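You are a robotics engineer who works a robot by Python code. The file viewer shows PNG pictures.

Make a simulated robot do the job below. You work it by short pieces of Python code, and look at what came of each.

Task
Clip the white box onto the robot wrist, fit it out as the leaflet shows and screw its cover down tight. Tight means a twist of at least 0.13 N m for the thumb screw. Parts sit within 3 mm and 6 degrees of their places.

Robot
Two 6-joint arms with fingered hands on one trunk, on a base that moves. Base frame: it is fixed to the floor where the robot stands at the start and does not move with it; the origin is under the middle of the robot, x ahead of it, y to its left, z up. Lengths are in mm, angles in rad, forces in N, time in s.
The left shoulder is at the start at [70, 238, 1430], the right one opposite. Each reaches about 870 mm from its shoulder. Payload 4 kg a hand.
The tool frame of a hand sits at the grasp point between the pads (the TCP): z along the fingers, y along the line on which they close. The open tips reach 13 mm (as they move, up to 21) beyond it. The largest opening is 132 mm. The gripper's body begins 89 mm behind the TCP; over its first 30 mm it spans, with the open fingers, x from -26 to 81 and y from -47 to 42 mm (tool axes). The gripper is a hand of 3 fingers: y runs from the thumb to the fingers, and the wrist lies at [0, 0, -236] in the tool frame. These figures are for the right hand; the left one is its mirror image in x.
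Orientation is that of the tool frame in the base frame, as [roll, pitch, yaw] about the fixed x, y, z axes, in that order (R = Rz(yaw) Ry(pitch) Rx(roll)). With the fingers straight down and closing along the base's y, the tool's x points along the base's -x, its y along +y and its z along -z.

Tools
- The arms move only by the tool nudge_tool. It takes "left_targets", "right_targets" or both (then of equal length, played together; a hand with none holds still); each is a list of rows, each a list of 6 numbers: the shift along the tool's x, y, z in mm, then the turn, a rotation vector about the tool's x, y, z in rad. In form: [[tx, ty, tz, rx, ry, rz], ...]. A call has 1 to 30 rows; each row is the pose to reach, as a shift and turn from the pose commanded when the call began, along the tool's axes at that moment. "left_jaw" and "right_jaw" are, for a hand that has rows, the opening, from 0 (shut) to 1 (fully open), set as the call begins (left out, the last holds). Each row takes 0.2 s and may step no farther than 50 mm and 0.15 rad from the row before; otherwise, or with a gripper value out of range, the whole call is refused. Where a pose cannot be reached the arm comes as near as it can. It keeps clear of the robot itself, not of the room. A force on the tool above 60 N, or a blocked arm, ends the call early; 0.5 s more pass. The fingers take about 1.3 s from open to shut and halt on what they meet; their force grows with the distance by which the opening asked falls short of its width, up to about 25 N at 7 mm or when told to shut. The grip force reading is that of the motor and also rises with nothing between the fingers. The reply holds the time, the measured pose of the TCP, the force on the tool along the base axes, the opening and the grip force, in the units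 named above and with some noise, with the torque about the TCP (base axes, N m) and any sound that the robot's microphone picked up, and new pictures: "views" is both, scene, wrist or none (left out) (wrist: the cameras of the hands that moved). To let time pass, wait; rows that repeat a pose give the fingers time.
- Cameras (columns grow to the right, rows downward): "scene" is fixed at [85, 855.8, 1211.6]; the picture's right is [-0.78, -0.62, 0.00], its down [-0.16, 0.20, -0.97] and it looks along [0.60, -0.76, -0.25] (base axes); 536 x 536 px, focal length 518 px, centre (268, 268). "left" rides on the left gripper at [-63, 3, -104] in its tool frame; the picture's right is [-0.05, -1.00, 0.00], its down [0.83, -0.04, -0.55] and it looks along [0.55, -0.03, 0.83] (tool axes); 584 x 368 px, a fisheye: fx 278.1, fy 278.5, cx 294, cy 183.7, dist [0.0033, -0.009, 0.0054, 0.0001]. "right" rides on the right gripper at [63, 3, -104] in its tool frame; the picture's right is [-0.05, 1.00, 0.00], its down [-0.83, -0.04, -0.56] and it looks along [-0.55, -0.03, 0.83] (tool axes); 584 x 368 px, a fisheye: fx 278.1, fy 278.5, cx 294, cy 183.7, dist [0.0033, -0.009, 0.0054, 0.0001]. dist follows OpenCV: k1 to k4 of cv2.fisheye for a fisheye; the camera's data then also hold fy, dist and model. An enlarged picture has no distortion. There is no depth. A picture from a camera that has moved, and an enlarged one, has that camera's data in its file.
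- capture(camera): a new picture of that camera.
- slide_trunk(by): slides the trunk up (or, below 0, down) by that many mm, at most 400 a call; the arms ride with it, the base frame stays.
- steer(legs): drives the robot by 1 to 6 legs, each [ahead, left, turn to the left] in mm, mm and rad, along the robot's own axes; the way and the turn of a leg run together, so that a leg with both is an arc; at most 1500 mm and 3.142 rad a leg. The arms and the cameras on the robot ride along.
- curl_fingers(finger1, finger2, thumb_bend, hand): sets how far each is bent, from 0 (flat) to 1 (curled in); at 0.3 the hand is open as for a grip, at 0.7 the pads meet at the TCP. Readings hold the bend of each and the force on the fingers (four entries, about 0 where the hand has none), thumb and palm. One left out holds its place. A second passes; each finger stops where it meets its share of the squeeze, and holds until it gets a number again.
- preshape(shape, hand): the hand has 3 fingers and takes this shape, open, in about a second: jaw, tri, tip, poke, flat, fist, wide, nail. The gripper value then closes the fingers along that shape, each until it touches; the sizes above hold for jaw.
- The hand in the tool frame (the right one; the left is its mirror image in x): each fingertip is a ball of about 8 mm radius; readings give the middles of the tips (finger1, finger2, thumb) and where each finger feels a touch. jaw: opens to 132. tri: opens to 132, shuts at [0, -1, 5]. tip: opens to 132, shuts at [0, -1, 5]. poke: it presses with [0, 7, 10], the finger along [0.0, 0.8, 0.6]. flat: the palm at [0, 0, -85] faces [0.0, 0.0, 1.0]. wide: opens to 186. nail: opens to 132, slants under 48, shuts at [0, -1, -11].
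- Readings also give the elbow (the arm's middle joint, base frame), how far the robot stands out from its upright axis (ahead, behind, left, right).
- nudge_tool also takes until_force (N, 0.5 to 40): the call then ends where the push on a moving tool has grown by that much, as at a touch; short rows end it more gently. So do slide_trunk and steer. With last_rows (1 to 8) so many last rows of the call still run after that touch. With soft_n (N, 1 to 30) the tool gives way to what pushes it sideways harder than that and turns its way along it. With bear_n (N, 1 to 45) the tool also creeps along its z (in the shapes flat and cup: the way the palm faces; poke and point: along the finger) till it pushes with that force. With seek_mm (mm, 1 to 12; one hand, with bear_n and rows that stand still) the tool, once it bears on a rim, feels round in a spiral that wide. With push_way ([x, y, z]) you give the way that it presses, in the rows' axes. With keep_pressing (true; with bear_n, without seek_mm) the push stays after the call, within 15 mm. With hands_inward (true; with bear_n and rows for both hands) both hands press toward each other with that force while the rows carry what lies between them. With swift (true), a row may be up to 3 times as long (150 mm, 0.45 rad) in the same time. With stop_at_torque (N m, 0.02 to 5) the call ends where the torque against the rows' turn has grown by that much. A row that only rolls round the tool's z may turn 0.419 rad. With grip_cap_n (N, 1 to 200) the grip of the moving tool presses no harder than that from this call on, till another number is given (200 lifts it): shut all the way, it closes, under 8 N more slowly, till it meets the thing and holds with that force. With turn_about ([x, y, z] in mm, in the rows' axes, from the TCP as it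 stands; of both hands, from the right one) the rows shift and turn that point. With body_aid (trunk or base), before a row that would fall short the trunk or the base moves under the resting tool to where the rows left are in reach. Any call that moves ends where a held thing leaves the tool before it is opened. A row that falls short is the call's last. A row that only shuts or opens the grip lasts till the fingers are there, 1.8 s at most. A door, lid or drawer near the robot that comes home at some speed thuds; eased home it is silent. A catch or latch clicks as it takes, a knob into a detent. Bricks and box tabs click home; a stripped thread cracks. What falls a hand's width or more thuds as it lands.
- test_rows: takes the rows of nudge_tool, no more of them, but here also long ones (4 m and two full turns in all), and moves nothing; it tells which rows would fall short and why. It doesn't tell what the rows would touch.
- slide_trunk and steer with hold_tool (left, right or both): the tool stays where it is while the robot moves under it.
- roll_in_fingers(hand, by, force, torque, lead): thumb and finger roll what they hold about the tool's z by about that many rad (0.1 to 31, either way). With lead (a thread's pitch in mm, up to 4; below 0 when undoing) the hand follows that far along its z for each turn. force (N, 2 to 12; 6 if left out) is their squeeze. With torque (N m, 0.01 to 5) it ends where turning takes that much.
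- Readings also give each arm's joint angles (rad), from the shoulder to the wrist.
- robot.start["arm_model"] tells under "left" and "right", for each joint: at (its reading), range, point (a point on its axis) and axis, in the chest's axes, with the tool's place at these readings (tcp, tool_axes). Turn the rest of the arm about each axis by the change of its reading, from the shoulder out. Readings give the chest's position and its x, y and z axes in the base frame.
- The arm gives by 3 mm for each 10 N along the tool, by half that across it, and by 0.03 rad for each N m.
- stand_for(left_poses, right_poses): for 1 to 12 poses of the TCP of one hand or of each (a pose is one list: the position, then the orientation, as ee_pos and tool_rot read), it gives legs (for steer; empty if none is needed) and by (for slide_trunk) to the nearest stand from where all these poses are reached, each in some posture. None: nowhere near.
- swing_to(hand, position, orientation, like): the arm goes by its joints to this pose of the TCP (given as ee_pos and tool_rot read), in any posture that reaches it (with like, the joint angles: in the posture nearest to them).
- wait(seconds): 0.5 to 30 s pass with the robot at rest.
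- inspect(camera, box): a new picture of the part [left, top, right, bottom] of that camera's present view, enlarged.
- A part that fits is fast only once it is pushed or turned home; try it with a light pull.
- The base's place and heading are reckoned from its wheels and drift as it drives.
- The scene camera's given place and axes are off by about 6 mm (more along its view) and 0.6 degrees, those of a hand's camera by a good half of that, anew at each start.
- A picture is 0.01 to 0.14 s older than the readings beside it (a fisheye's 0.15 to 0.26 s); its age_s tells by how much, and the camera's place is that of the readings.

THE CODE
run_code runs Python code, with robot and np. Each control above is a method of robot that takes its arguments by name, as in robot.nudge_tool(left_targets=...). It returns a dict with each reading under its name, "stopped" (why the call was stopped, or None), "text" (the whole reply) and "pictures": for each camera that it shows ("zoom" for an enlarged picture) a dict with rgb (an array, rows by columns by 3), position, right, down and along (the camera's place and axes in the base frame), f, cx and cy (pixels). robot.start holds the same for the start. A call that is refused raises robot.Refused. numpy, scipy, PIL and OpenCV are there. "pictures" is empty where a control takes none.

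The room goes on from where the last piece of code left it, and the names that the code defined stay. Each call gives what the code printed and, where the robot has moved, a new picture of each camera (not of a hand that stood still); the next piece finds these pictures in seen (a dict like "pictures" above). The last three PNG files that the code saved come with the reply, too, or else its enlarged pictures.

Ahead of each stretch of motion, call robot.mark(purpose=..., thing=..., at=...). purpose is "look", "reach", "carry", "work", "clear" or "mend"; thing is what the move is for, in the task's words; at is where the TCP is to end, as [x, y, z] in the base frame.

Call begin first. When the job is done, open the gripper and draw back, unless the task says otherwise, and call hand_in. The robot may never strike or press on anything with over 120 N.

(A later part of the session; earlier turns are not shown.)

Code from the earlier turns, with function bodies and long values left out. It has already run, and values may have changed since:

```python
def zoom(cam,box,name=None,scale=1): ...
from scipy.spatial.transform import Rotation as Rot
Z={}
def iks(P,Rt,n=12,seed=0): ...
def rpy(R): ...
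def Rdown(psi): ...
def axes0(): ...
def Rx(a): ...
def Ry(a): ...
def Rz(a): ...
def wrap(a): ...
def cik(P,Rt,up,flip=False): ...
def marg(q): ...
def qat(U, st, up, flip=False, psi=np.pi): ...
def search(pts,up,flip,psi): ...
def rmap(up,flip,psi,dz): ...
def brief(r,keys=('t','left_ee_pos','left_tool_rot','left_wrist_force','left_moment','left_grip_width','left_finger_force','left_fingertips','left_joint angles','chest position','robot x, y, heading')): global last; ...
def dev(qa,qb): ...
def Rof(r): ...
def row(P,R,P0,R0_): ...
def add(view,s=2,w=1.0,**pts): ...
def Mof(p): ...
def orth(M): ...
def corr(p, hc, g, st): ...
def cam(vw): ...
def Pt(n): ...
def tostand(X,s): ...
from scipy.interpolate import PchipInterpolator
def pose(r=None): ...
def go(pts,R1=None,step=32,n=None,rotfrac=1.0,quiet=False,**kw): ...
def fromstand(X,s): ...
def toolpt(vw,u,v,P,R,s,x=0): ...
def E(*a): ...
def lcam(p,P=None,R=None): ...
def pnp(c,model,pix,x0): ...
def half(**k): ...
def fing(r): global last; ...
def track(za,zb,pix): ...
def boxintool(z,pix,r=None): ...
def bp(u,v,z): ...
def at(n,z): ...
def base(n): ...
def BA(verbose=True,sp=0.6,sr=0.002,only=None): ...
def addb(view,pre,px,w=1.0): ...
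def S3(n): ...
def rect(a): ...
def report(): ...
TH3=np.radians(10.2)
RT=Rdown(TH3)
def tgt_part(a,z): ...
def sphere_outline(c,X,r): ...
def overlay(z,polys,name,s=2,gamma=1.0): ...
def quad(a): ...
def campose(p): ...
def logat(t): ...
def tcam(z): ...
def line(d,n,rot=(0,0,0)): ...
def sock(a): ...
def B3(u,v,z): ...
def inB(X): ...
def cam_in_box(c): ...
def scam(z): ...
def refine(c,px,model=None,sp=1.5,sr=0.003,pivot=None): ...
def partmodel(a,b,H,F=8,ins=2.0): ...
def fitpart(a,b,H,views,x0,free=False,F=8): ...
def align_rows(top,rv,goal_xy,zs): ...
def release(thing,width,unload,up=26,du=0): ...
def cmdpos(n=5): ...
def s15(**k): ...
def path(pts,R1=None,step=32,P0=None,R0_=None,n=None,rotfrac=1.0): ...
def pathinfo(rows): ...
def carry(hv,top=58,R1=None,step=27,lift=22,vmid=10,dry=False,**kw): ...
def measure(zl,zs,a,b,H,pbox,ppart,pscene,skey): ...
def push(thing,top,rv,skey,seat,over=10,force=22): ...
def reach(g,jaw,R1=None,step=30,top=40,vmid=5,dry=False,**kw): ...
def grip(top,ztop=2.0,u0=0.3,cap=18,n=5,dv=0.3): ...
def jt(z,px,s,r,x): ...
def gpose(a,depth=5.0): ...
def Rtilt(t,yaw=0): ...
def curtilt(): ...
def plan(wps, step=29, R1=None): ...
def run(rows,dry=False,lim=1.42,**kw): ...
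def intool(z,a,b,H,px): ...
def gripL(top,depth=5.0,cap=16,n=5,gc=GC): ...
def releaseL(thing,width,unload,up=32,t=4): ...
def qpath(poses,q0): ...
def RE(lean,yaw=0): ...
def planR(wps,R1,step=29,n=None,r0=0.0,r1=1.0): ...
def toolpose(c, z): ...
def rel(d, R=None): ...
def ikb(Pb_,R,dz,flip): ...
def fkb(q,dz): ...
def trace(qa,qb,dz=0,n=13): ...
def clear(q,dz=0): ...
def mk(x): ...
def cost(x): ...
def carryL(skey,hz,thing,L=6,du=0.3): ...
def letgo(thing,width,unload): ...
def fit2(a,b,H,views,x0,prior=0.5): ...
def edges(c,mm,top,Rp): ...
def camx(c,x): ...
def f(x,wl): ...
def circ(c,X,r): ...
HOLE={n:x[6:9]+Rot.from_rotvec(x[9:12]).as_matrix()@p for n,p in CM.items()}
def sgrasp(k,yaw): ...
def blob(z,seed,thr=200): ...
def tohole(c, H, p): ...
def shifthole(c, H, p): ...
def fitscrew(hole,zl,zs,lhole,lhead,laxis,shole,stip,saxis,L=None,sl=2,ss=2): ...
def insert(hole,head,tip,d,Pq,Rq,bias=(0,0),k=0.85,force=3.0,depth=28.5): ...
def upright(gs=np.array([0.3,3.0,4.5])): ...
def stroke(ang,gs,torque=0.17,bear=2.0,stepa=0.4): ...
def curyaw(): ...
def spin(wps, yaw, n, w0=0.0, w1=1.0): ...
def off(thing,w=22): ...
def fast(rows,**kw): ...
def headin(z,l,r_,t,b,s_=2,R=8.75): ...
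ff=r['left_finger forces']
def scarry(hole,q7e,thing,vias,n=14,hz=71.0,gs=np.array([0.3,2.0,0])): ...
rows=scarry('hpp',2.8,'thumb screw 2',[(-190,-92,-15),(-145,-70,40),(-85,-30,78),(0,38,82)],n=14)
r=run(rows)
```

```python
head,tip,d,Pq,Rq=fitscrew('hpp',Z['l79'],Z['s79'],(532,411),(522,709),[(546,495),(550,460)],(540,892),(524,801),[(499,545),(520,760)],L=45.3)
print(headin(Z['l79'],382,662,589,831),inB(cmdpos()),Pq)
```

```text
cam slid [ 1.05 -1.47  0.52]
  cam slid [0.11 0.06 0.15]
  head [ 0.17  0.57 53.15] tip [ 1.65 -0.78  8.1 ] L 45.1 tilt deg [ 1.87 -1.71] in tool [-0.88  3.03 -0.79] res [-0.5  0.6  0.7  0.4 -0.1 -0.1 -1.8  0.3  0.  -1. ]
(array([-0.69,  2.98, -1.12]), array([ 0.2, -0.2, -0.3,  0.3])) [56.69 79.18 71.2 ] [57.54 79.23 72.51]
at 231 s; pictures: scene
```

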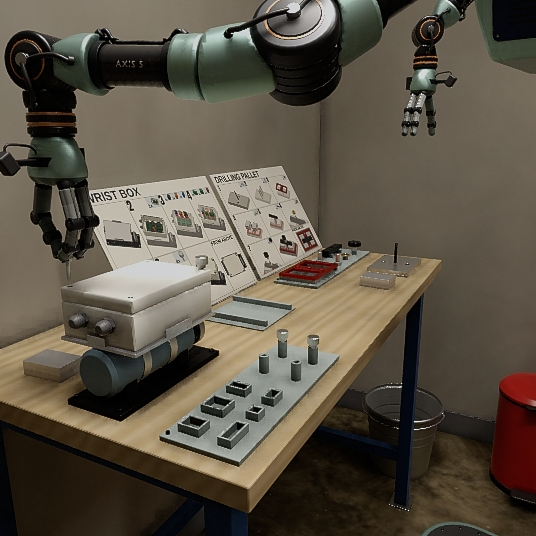

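```python
def insert(hole,head,tip,d,Pq,Rq,bias=(0,0),k=0.85,force=3.0,depth=28.5):
    H=HOLE[hole]+[bias[0],bias[1],0]; rvv=np.cross(d,[0,0,-1.])*k; h0=tip[2]-H[2]; rvu=np.cross(Rq[:,2],[0,0,-1.]); gp=head+d*5; rows=[]
    for z_ in (h0-2,2.5,0,-2.5,-6,-10,-14,-18,-21,-23.5,-26,-depth):
        w=np.clip((-z_-6)/15,0,1); D0=Rot.from_rotvec(rvv).as_matrix(); D=Rot.from_rotvec(rvv*(1-w)+rvu*w).as_matrix()
        G=H+[0,0,z_]+D0@(gp-tip); G[:2]=G[:2]*(1-w)+H[:2]*w
        rows.append(row(G+D@(Pq-gp),D@Rq,Pq,Rq))
    r=robot.nudge_tool(left_targets=rows,until_force=force); fing(r); print([l for l in r['text'].split('\n') if 'heard' in l],inB(pose()[0]),inB(cmdpos(3)),r['left_tool_rot']); return r
r=insert('hpp',head,tip,d,Pq,Rq,bias=(0.3,0.1))
Z['s80']=zoom('scene',[52,268,92,308],'b.png',1.5)
Z['l80']=zoom('left',[215,70,375,230],'a.png',1.5)
```

```text
t 233.8 pos [735.4, 481.0, 1026.7] F [1.3, 2.0, -4.4] M [-0.02, 0.01, 0.01] w 12.0 ff [4.6, 4.8, 0.0, 0.0, 7.9, 0.0] 
   tips [[-12.5, 11.3, 4.9], [11.6, 11.6, 4.6], [0.0, -15.3, 4.3]] touch [[-7.3, 9.2, 4.9], [7.9, 7.9, 5.1], [0.6, -8.1, 4.1]] stopped in row 11 (left hand): the force on the tool changed by as much as was asked; the commanded pose now lies on the row's line, as far along as the tool got
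[] [56.42 81.15 40.5 ] [56.13 78.5  42.06] [3.136, 0.001, -1.477]
at 234 s; pictures: scene, left, b.png, a.png
```

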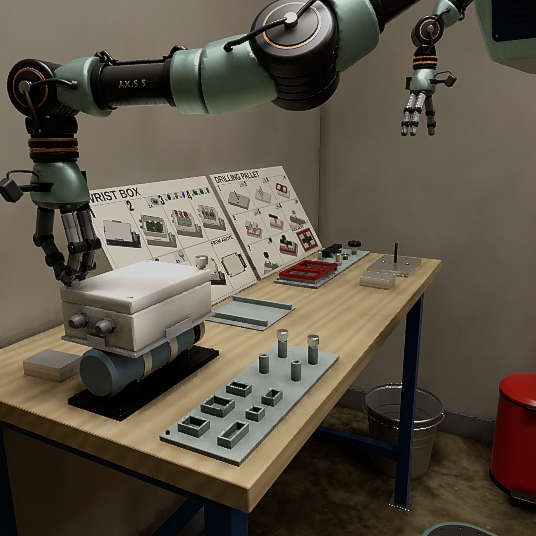

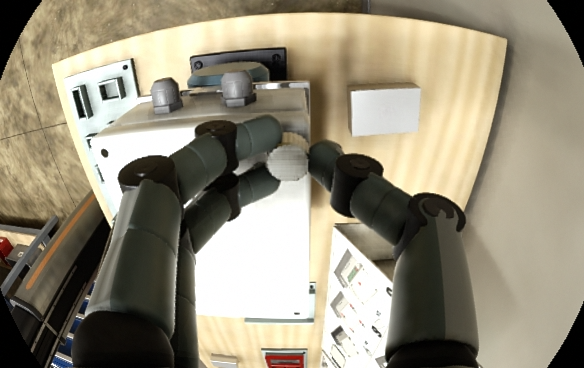

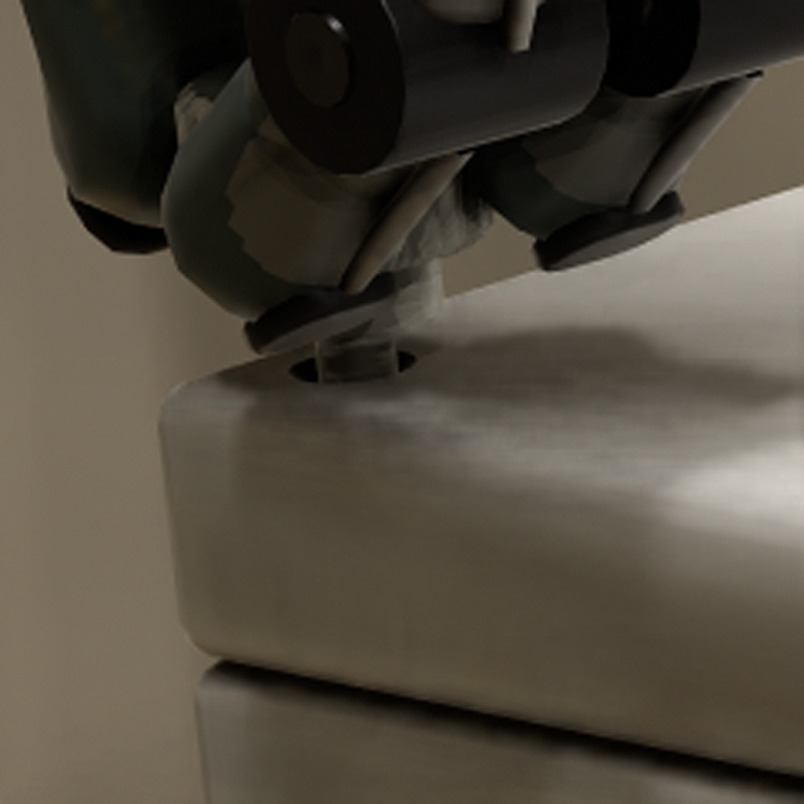

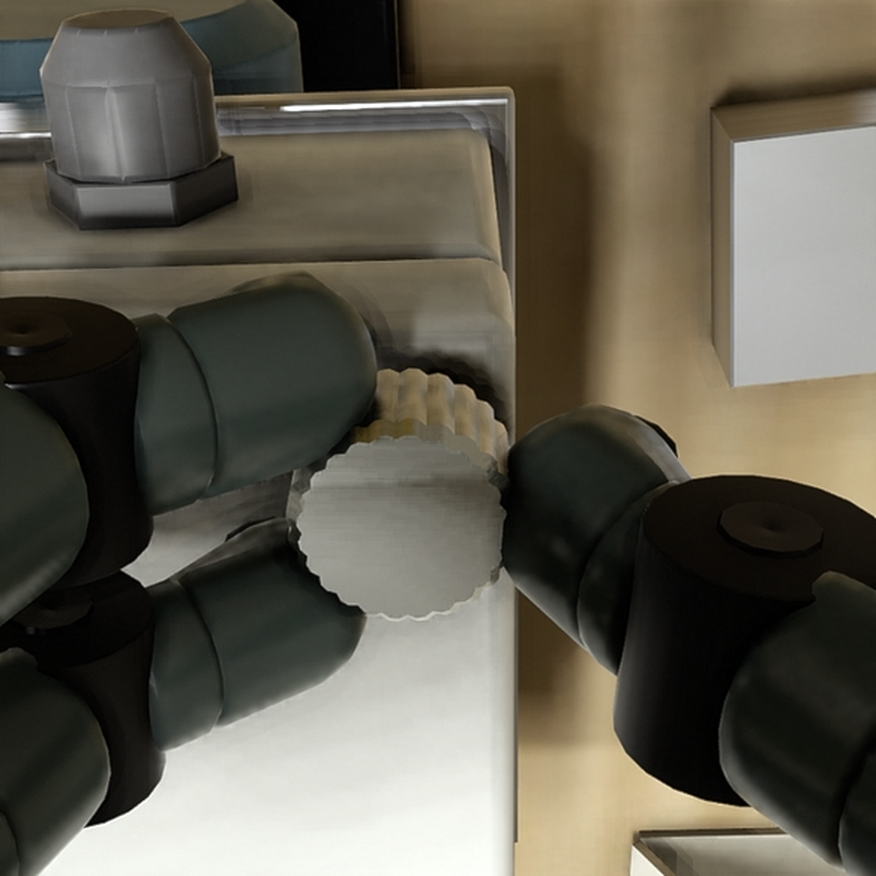

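```python
GA=[0.0,2.5,0.0]
def q7(): return last['left_joint angles'][6]
def stroke(ang=None,torque=0.1,bear=None,stepa=0.41,jaw=None,cap=None,gs=GA):
    ang=q7()+2.88 if ang is None else ang
    n=int(np.ceil(abs(ang)/stepa)); rows=[[0,0,0,0,0,ang*(i+1)/n] for i in range(n)]; kw={}
    if jaw is not None: rows=[[0,0,0,0,0,0]]+rows; kw['left_jaw']=jaw/132
    if cap: kw['grip_cap_n']=cap
    if bear: kw['bear_n']=bear
    q0_=q7(); r=robot.nudge_tool(left_targets=rows,turn_about=list(gs),stop_at_torque=torque,**kw); fing(r)
    print('   turned',round(q0_-q7(),2),'q7',q7(),'cmd',inB(cmdpos(3)),[l for l in r['text'].split('\n') if 'heard' in l]); return r
def unwind(to=2.88,dz=0.0,gs=GA,w=24):
    ang=q7()-to; n=int(np.ceil(abs(ang)/0.41)); r=robot.nudge_tool(left_targets=[[0,0,dz,0,0,0]],left_jaw=w/132); fing(r)
    if max(r['left_finger forces'])>0.8: print('fingers not free'); return None
    r=robot.nudge_tool(left_targets=[[0,0,0,0,0,ang*(i+1)/n] for i in range(n)],turn_about=list(gs)); fing(r); print('   q7',q7(),'cmd',inB(cmdpos(3))); return r
robot.mark(purpose='work',thing='thumb screw 2',at=[float(a) for a in pose()[0]])
r=stroke(bear=2.0)
Z['s81']=zoom('scene',[52,268,92,308],'a.png',1.5)
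if not r['stopped']:
    r=unwind()
    Z['s82']=zoom('scene',[52,268,92,308],'b.png',1.5); Z['l82']=zoom('left',[215,70,375,230],'c.png',2)
```

```text
t 238.1 pos [735.7, 481.2, 1025.2] F [1.4, 2.3, 1.9] M [-0.01, -0.01, 0.01] w 12.5 ff [5.2, 6.2, 0.0, 0.0, 11.1, 0.0] 
   tips [[-12.2, 11.2, 4.2], [11.6, 11.6, 4.6], [0.0, -15.3, 4.3]] touch [[-6.4, 7.8, 4.1], [8.5, 7.3, 5.0], [1.0, -7.3, 4.4]] 
   turned 5.67 q7 -2.894 cmd [55.4  79.92 38.05] []
t 239.2 pos [735.0, 479.2, 1025.1] F [0.52, 1.31, 0.74] M [-0.01, -0.01, -0.03] w 22.9 ff [0.0, 0.0, 0.1, 0.0, 0.0, 0.0] 
   tips [[-12.5, 18.3, 5.2], [13.1, 19.3, 5.3], [-0.1, -20.3, 3.6]] touch None 
t 242.7 pos [735.6, 479.2, 1024.6] F [-0.1, 0.5, -0.7] M [-0.04, 0.01, 0.0] w 23.8 ff [0.1, 0.1, 0.0, 0.1, 0.0, 0.0] 
   tips [[-12.4, 20.1, 5.4], [11.3, 20.3, 5.0], [-0.1, -20.3, 3.6]] touch None 
   q7 2.892 cmd [56.5  78.74 38.  ]
at 243 s; pictures: scene, left, a.png, b.png, c.png
```

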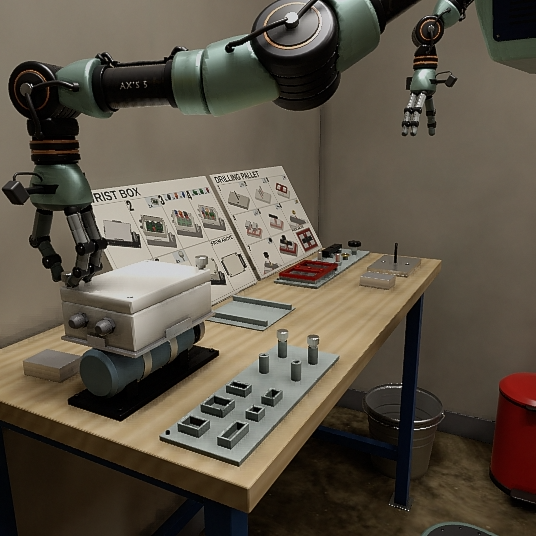

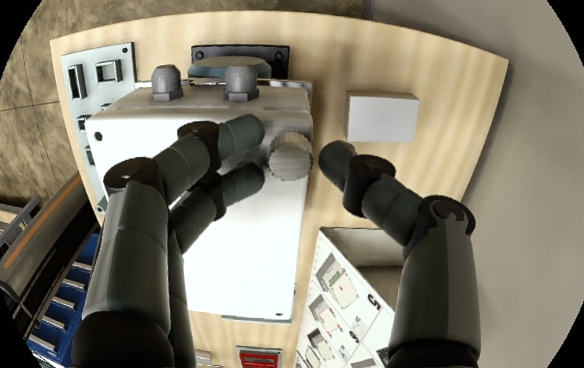

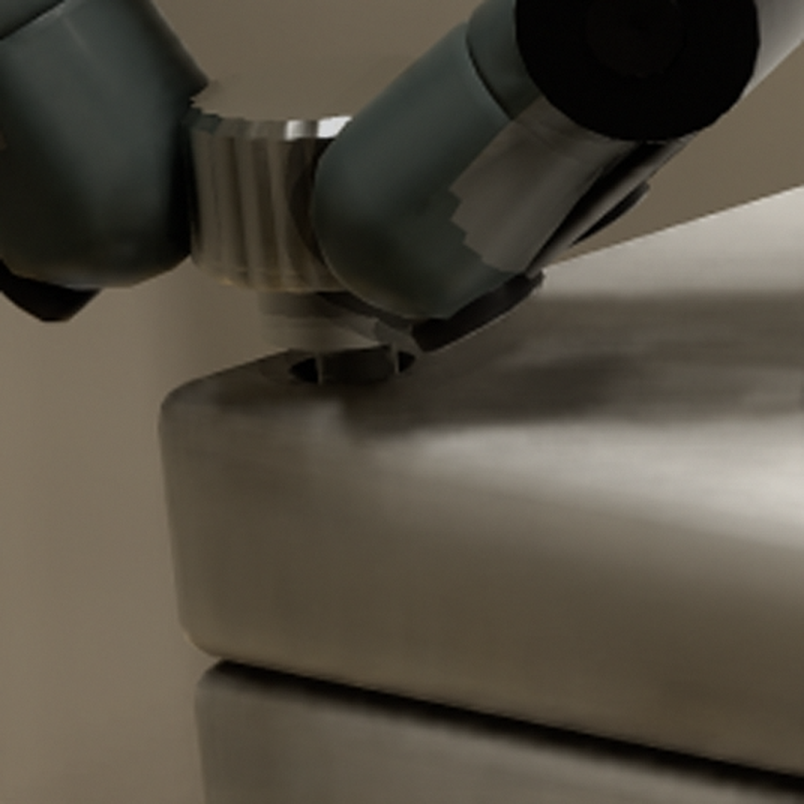

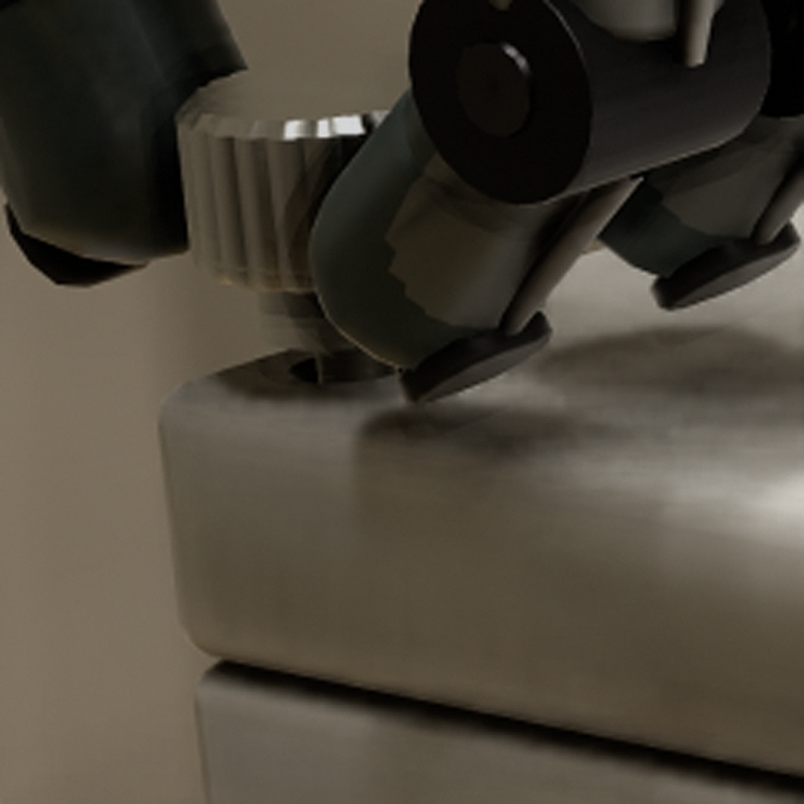

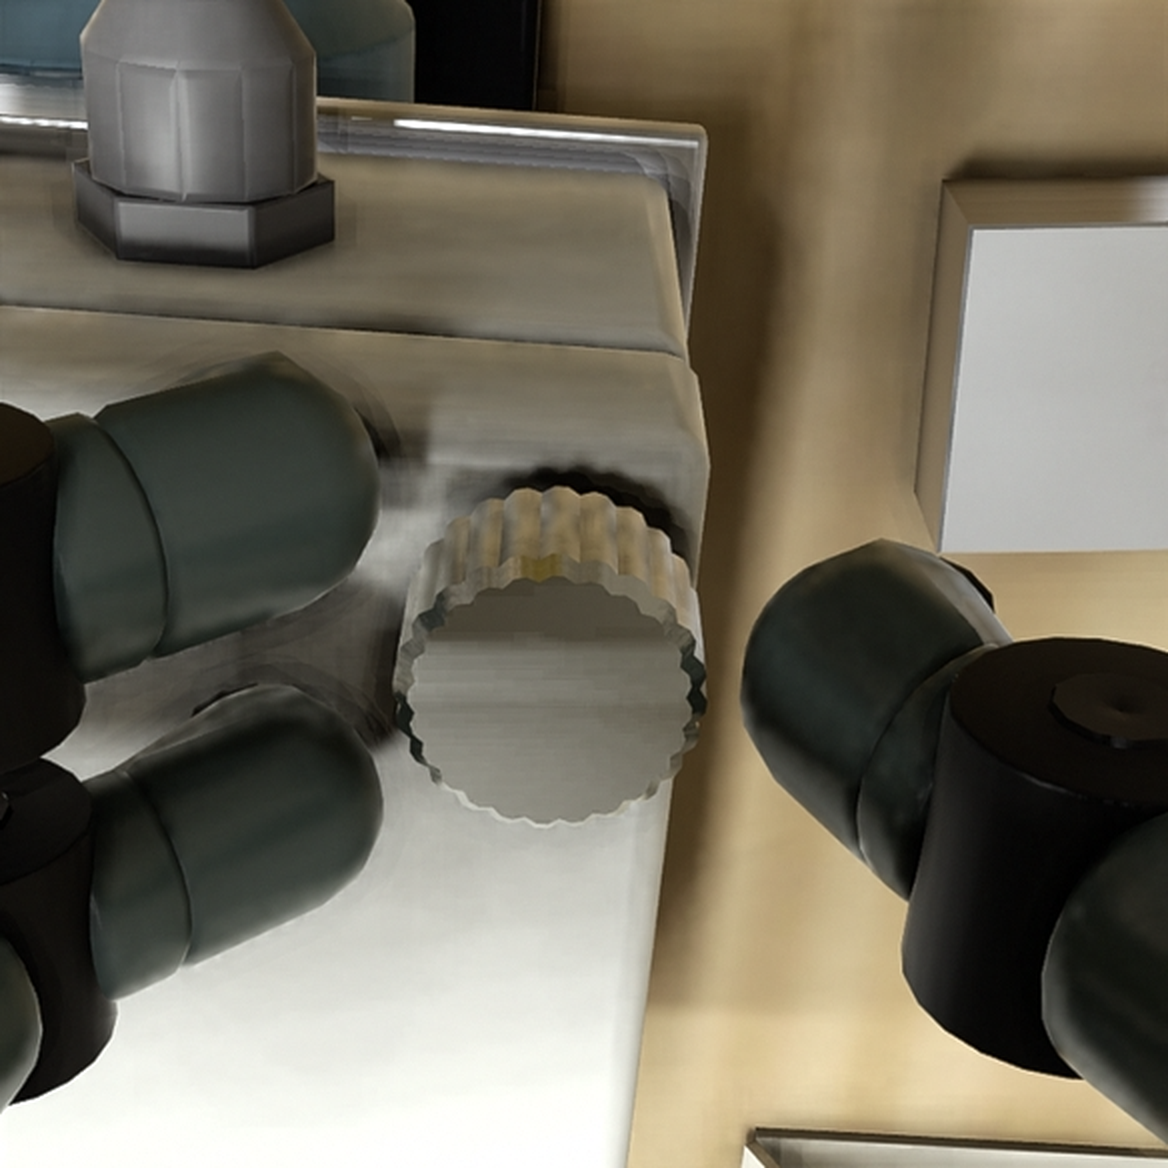

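```python
print(headin(Z['l82'],408,690,580,821))
def close(d=(0,0,0),w=8.0,cap=12):
    r=robot.nudge_tool(left_targets=[list(d)+[0,0,0]]*3,left_jaw=w/132,grip_cap_n=cap); fing(r); return r
r=close((-1.0,-1.1,0.3))
r=stroke(torque=0.1)
Z['s83']=zoom('scene',[52,268,92,308],'a.png',1.5)
if not r['stopped']:
    r=unwind()
    Z['s84']=zoom('scene',[52,268,92,308],'b.png',1.5); Z['l84']=zoom('left',[215,70,375,230],'c.png',2)
```

```text
(array([-1.32,  1.32, -0.89]), array([ 1.1, -1.1, -1.2,  1.3]))
t 243.7 pos [737.6, 480.8, 1023.7] F [0.3, 0.21, 0.21] M [-0.01, -0.02, -0.01] w 13.6 ff [2.5, 1.9, 0.0, 0.1, 5.7, 0.1] 
   tips [[-11.4, 14.1, 5.6], [11.7, 14.0, 5.3], [0.5, -13.3, 4.1]] touch [[-5.9, 10.3, 5.9], [8.1, 9.1, 4.6], [0.3, -6.5, 3.8]] 
t 247.2 pos [735.4, 481.8, 1021.3] F [-0.1, 2.0, -0.4] M [0.02, 0.02, -0.02] w 11.9 ff [5.0, 4.2, 0.0, 0.1, 8.5, 0.0] 
   tips [[-12.0, 13.0, 5.3], [11.7, 14.0, 5.3], [0.5, -13.3, 4.1]] touch [[-7.3, 8.6, 5.1], [7.5, 9.3, 4.5], [0.8, -6.3, 3.9]] 
   turned 5.76 q7 -2.885 cmd [56.82 81.52 38.01] []
t 248.3 pos [735.6, 480.4, 1024.0] F [-0.42, 0.77, -1.11] M [-0.01, 0.0, -0.01] w 24.0 ff [0.0, 0.0, 0.0, 0.1, 0.0, 0.1] 
   tips [[-12.4, 19.9, 5.5], [11.4, 20.0, 5.0], [0.7, -20.2, 3.8]] touch None 
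t 251.8 pos [735.8, 479.4, 1024.0] F [0.2, 0.3, -0.4] M [0.01, -0.01, -0.03] w 24.2 ff [0.0, 0.0, 0.0, 0.0, 0.1, 0.0] 
   tips [[-12.4, 19.9, 5.5], [11.4, 20.0, 5.0], [0.0, -20.7, 3.3]] touch None 
   q7 2.892 cmd [57.29 79.9  37.7 ]
at 252 s; pictures: scene, a.png, b.png, c.png
```

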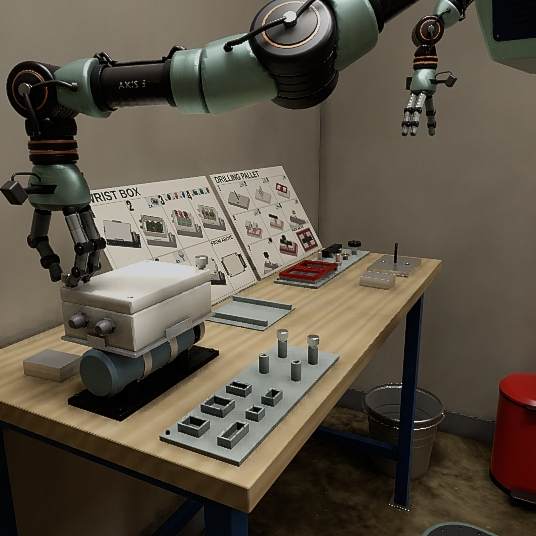

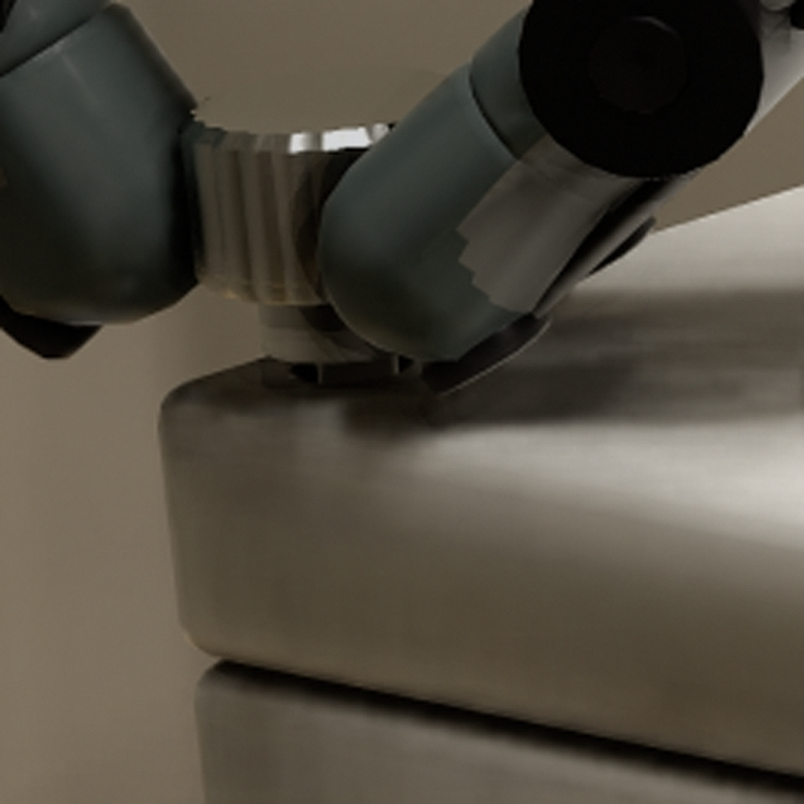

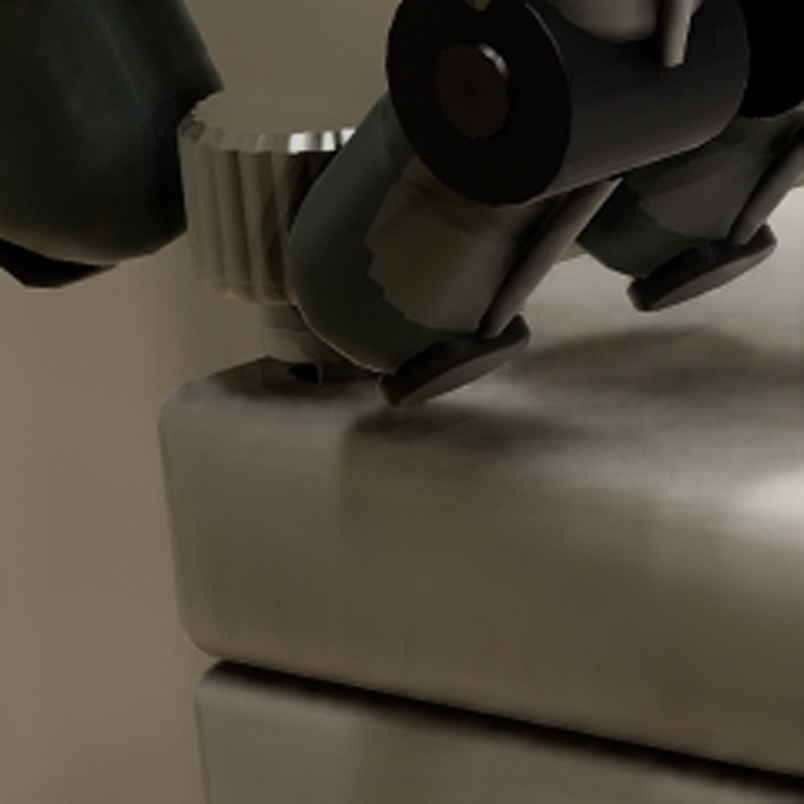

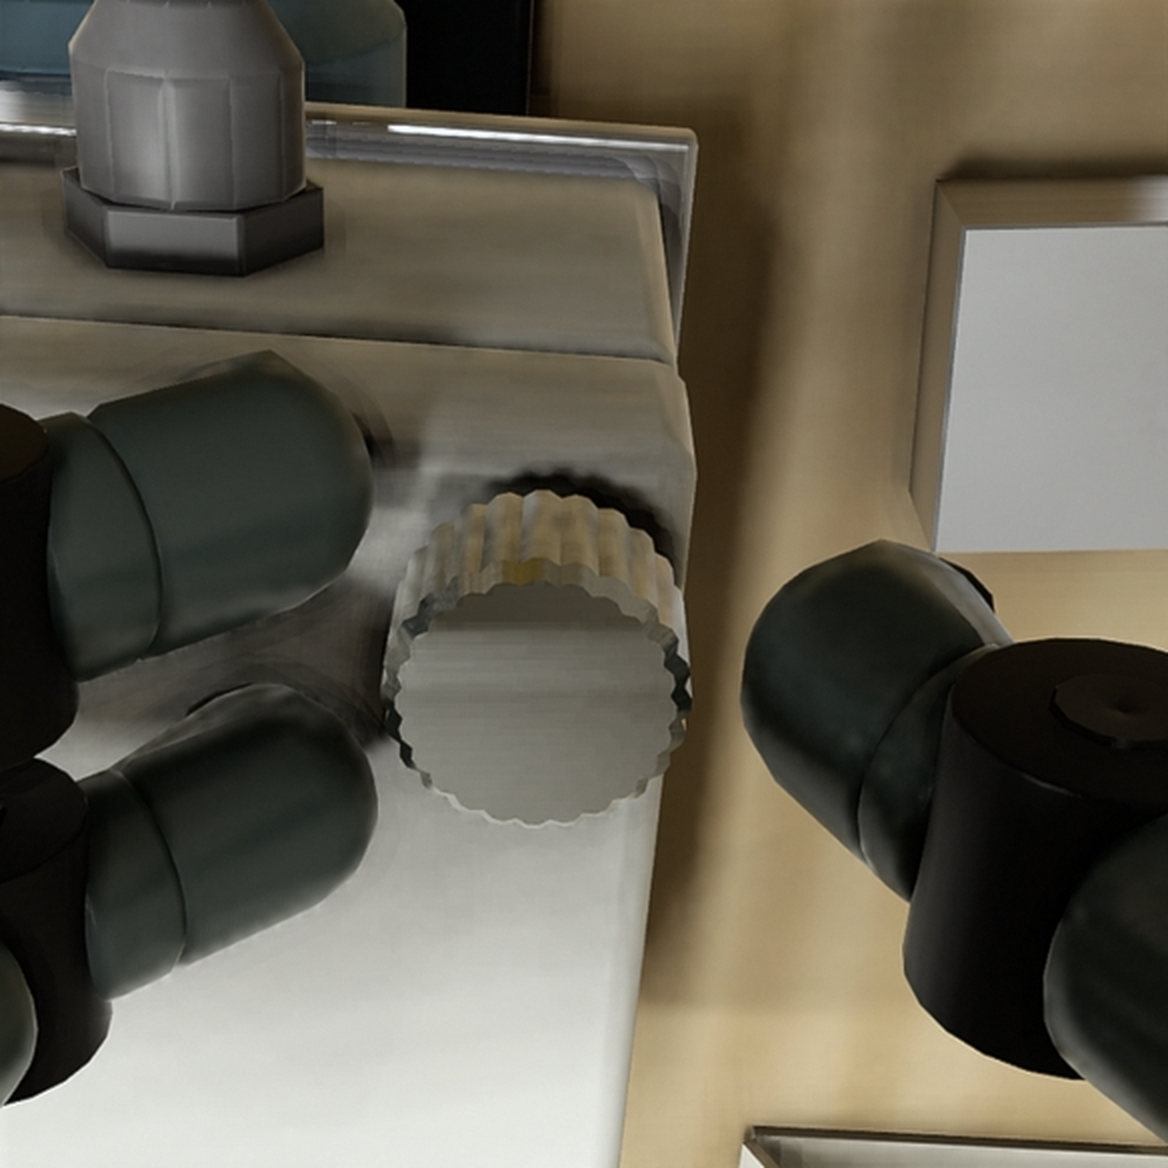

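```python
print(headin(Z['l84'],399,676,584,822))
r=close((-0.4,-0.3,-0.3))
r=stroke(torque=0.09)
Z['s85']=zoom('scene',[52,268,92,308],'a.png',1.5)
```

```text
(array([-0.27,  2.02,  0.58]), array([ 0.7, -0.7, -0.8,  0.9]))
t 253.1 pos [737.1, 481.2, 1024.2] F [0.37, 0.05, 0.12] M [-0.01, 0.04, 0.02] w 14.2 ff [2.9, 2.6, 0.1, 0.0, 6.0, 0.0] 
   tips [[-11.6, 12.5, 5.6], [11.7, 14.0, 3.9], [0.4, -14.3, 2.9]] touch [[-7.2, 9.0, 5.0], [8.0, 9.5, 3.9], [1.3, -6.1, 3.3]] 
t 256.9 pos [735.3, 482.8, 1024.8] F [-0.5, 1.5, -0.3] M [0.05, 0.0, 0.02] w 13.1 ff [3.9, 4.0, 0.0, 0.0, 6.7, 0.0] 
   tips [[-11.6, 12.5, 5.6], [11.7, 14.0, 3.9], [0.4, -14.3, 2.9]] touch [[-8.1, 8.5, 4.8], [7.7, 9.3, 3.9], [0.9, -6.8, 2.5]] 
   turned 5.76 q7 -2.878 cmd [56.73 81.72 38.15] []
at 257 s; pictures: scene, left, a.png
```

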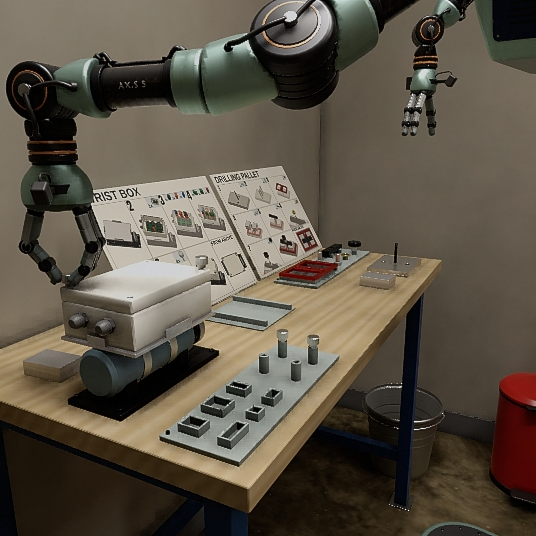

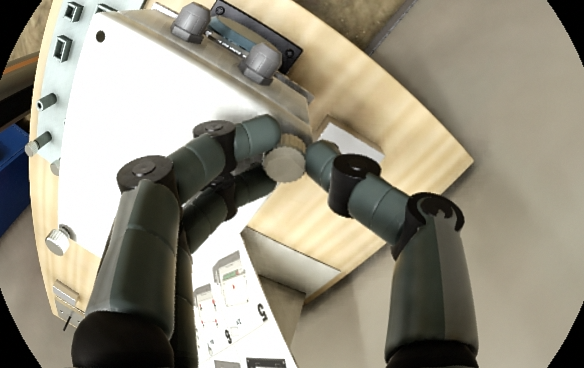

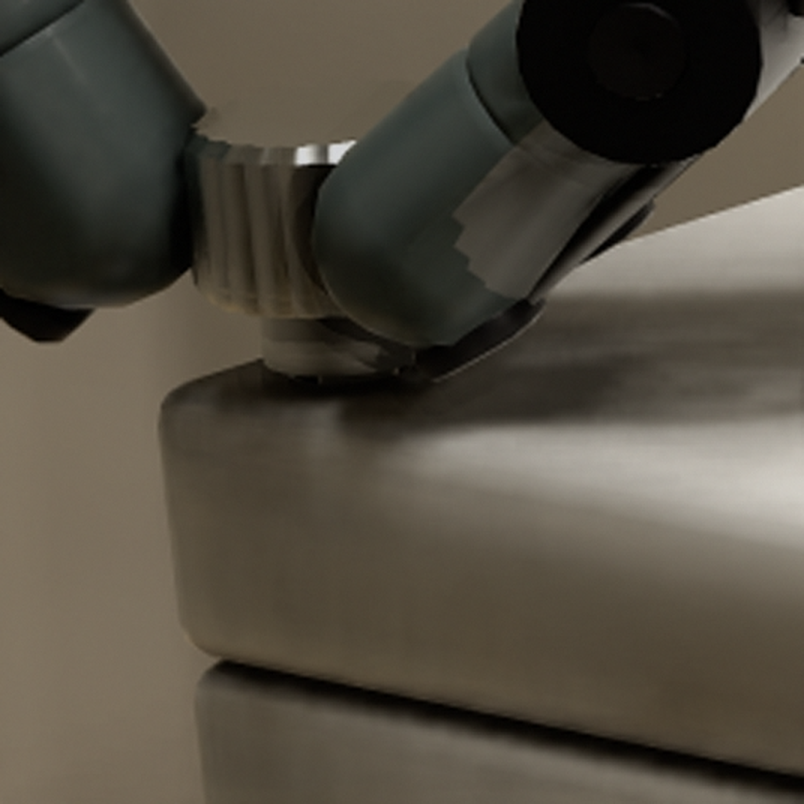

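```python
r=unwind(to=1.3)
r=close((0,0,0),w=5.0,cap=16)
r=stroke(torque=0.12,stepa=0.2)
Z['s86']=zoom('scene',[52,268,92,308],'a.png',1.5); Z['l86']=zoom('left',[215,70,375,230],'b.png',1.5)
```

```text
t 258.3 pos [736.1, 482.4, 1024.2] F [-0.38, 0.45, -0.42] M [0.0, 0.0, 0.0] w 24.5 ff [0.0, 0.0, 0.1, 0.1, 0.0, 0.0] 
   tips [[-11.3, 20.3, 5.0], [11.1, 19.7, 4.4], [0.5, -20.6, 4.4]] touch None 
t 260.9 pos [734.5, 477.0, 1024.1] F [-0.4, 0.3, -0.1] M [0.02, 0.03, 0.0] w 25.0 ff [0.0, 0.0, 0.0, 0.0, 0.0, 0.0] 
   tips [[-11.3, 20.3, 5.0], [11.0, 19.1, 5.4], [0.5, -20.6, 4.4]] touch None 
   q7 1.318 cmd [55.05 78.   38.22]
t 262.6 pos [734.7, 477.2, 1023.7] F [0.14, 0.49, 0.18] M [0.02, 0.0, 0.0] w 14.1 ff [4.0, 3.8, 0.0, 0.0, 7.9, 0.1] 
   tips [[-12.1, 14.2, 4.5], [12.4, 13.6, 4.4], [0.8, -13.0, 3.1]] touch [[-7.7, 10.6, 4.5], [7.4, 9.2, 5.4], [1.3, -7.1, 2.8]] 
t 267.8 pos [736.1, 482.3, 1024.5] F [0.4, 1.3, -0.7] M [0.01, -0.01, 0.02] w 12.7 ff [4.5, 4.9, 0.0, 0.1, 9.0, 0.1] 
   tips [[-12.2, 13.1, 4.9], [11.7, 13.2, 4.1], [0.3, -14.6, 4.4]] touch [[-6.7, 8.6, 4.8], [8.0, 9.0, 3.6], [-0.3, -6.7, 4.3]] 
   turned 4.21 q7 -2.896 cmd [56.92 81.72 38.14] []
at 268 s; pictures: scene, a.png, b.png
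```

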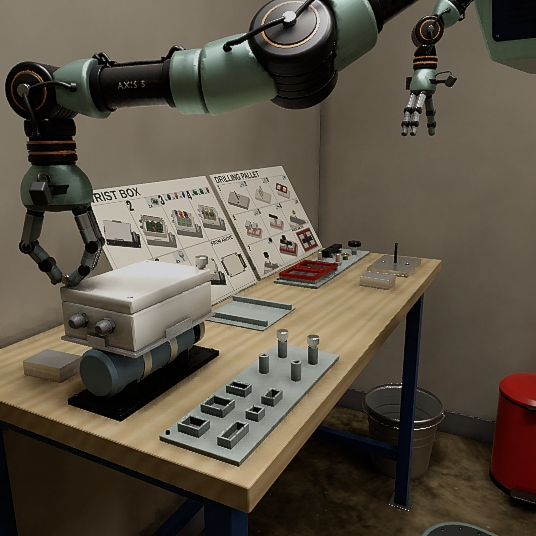

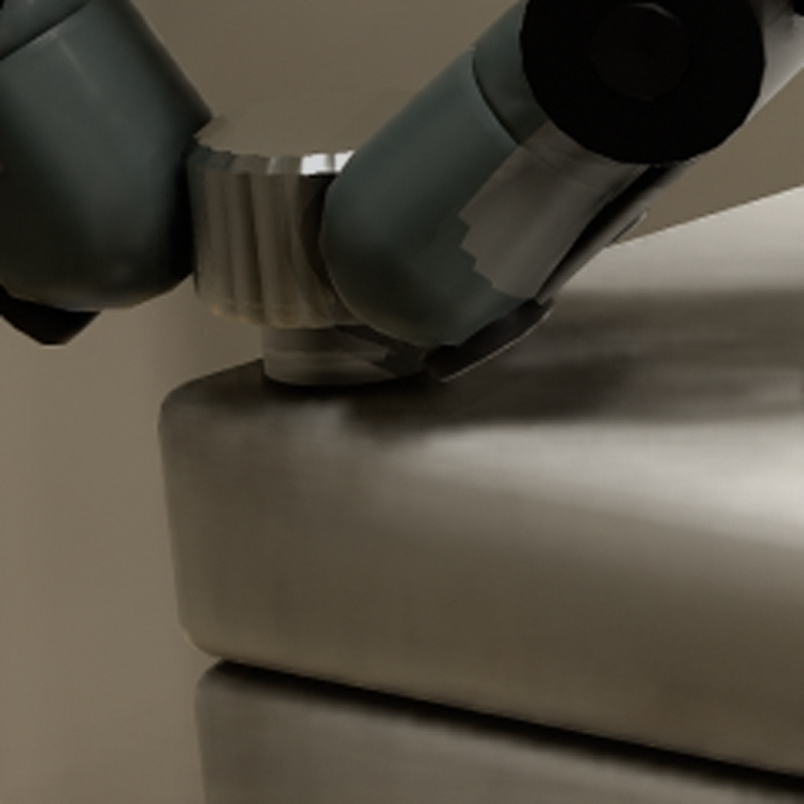

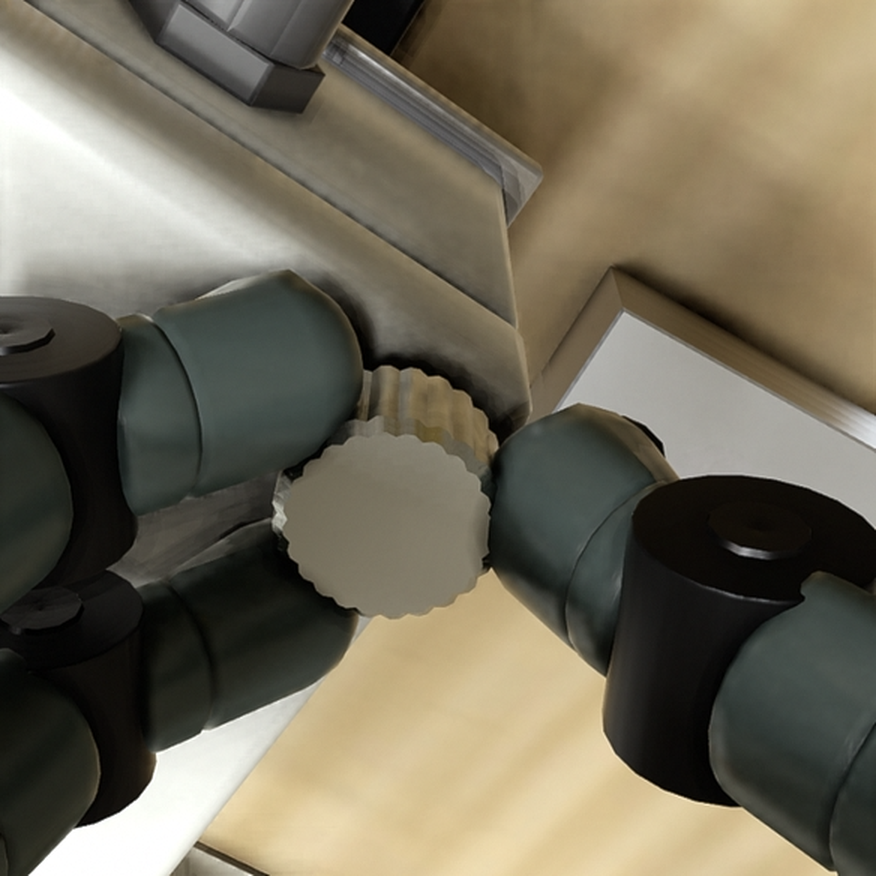

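```python
r=unwind(to=2.88,dz=0.4)
r=close((0,0,0),w=0.0,cap=14)
r=stroke(torque=0.12,stepa=0.22)
Z['s87']=zoom('scene',[52,268,92,308],'a.png',1.5); Z['l87']=zoom('left',[215,70,375,230],'b.png',1.5)
```

```text
t 269.8 pos [736.2, 480.3, 1024.3] F [0.1, -0.6, -0.9] M [0.01, -0.01, 0.05] w 24.0 ff [0.0, 0.1, 0.0, 0.0, 0.0, 0.0] 
   tips [[-12.2, 20.1, 5.1], [12.6, 20.0, 4.8], [0.0, -19.9, 4.0]] touch None 
t 273.3 pos [737.1, 481.0, 1024.7] F [-0.1, -0.4, 0.5] M [-0.01, -0.01, -0.01] w 24.0 ff [0.0, 0.0, 0.0, 0.0, 0.0, 0.0] 
   tips [[-12.2, 20.1, 5.1], [12.6, 20.0, 4.8], [0.0, -19.9, 4.0]] touch None 
   q7 2.882 cmd [57.77 80.76 37.66]
t 274.8 pos [737.3, 481.2, 1025.0] F [0.0, 0.11, 0.3] M [0.01, -0.01, 0.0] w 11.4 ff [5.4, 6.0, 0.1, 0.1, 12.0, 0.0] 
   tips [[-12.4, 12.1, 4.6], [12.2, 14.1, 5.3], [0.0, -12.7, 4.1]] touch [[-6.3, 8.7, 5.3], [8.6, 9.2, 5.3], [0.8, -6.7, 4.0]] 
t 280.6 pos [735.3, 482.5, 1023.3] F [1.7, 1.5, 0.4] M [0.02, 0.02, 0.01] w 10.9 ff [7.6, 8.1, 0.1, 0.0, 12.2, 0.1] 
   tips [[-11.3, 13.3, 5.7], [12.2, 11.3, 5.6], [0.0, -12.7, 4.1]] touch [[-7.2, 9.0, 4.3], [6.8, 9.2, 5.7], [-1.6, -8.1, 4.2]] stopped in row 25 (left hand): the torque grew by the amount asked; the commanded pose is now the measured one
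   turned 5.08 q7 -2.197 cmd [55.96 82.46 37.69] []
at 281 s; pictures: scene, left, a.png, b.png
```

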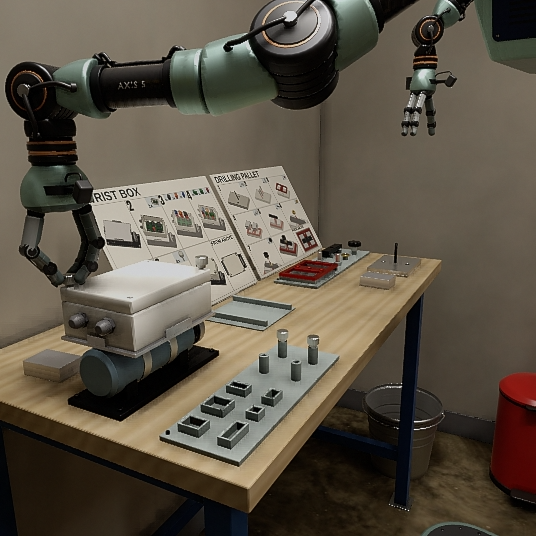

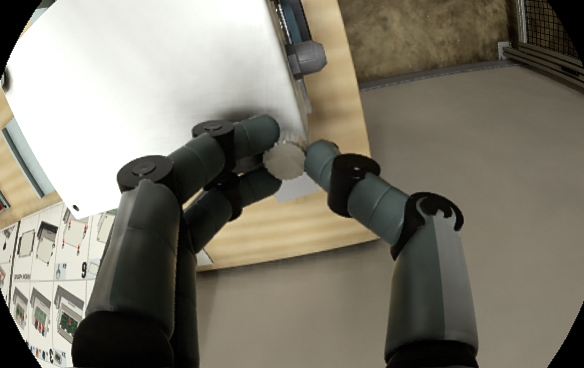

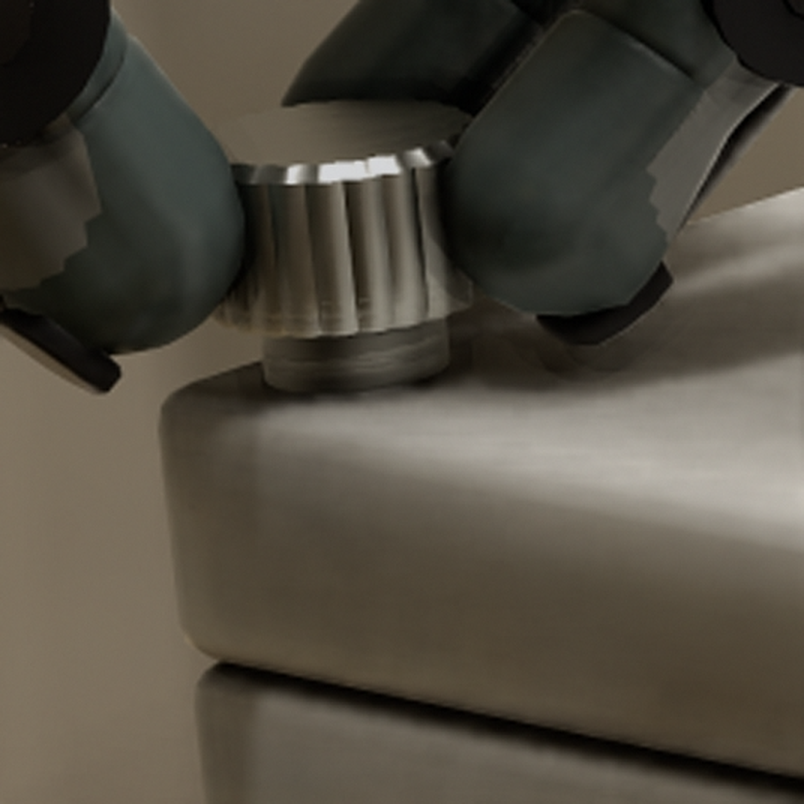

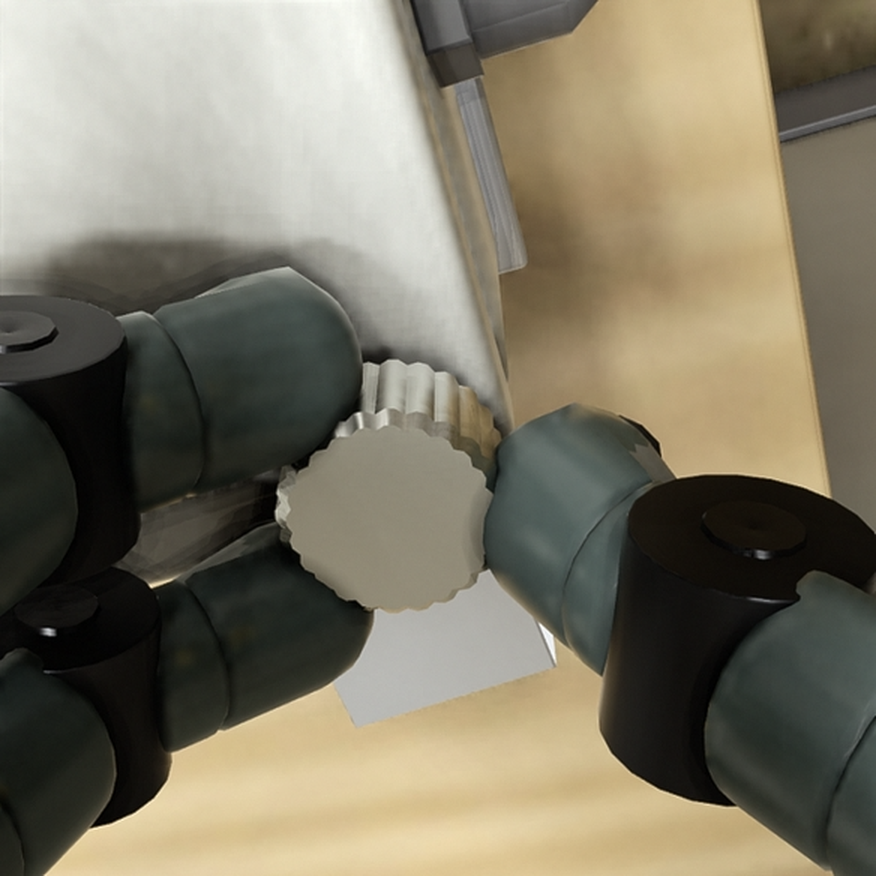

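```python
r=stroke(torque=0.19,stepa=0.09); print(r['stopped'])
Z['s88']=zoom('scene',[52,268,92,308],'a.png',1.5); Z['l88']=zoom('left',[215,70,375,230],'b.png',1.5)
```

```text
t 283.5 pos [737.2, 480.2, 1022.9] F [2.2, -3.1, 1.2] M [0.0, 0.03, 0.08] w 10.6 ff [8.6, 9.1, 0.1, 0.0, 10.9, 0.1] 
   tips [[-11.7, 14.9, 4.6], [11.4, 9.2, 4.8], [0.0, -12.7, 4.1]] touch [[-8.3, 11.0, 5.0], [7.0, 7.5, 4.5], [-1.2, -7.7, 3.8]] 
   turned 0.69 q7 -2.885 cmd [57.64 81.19 37.4 ] []
None
at 283 s; pictures: scene, left, a.png, b.png
```

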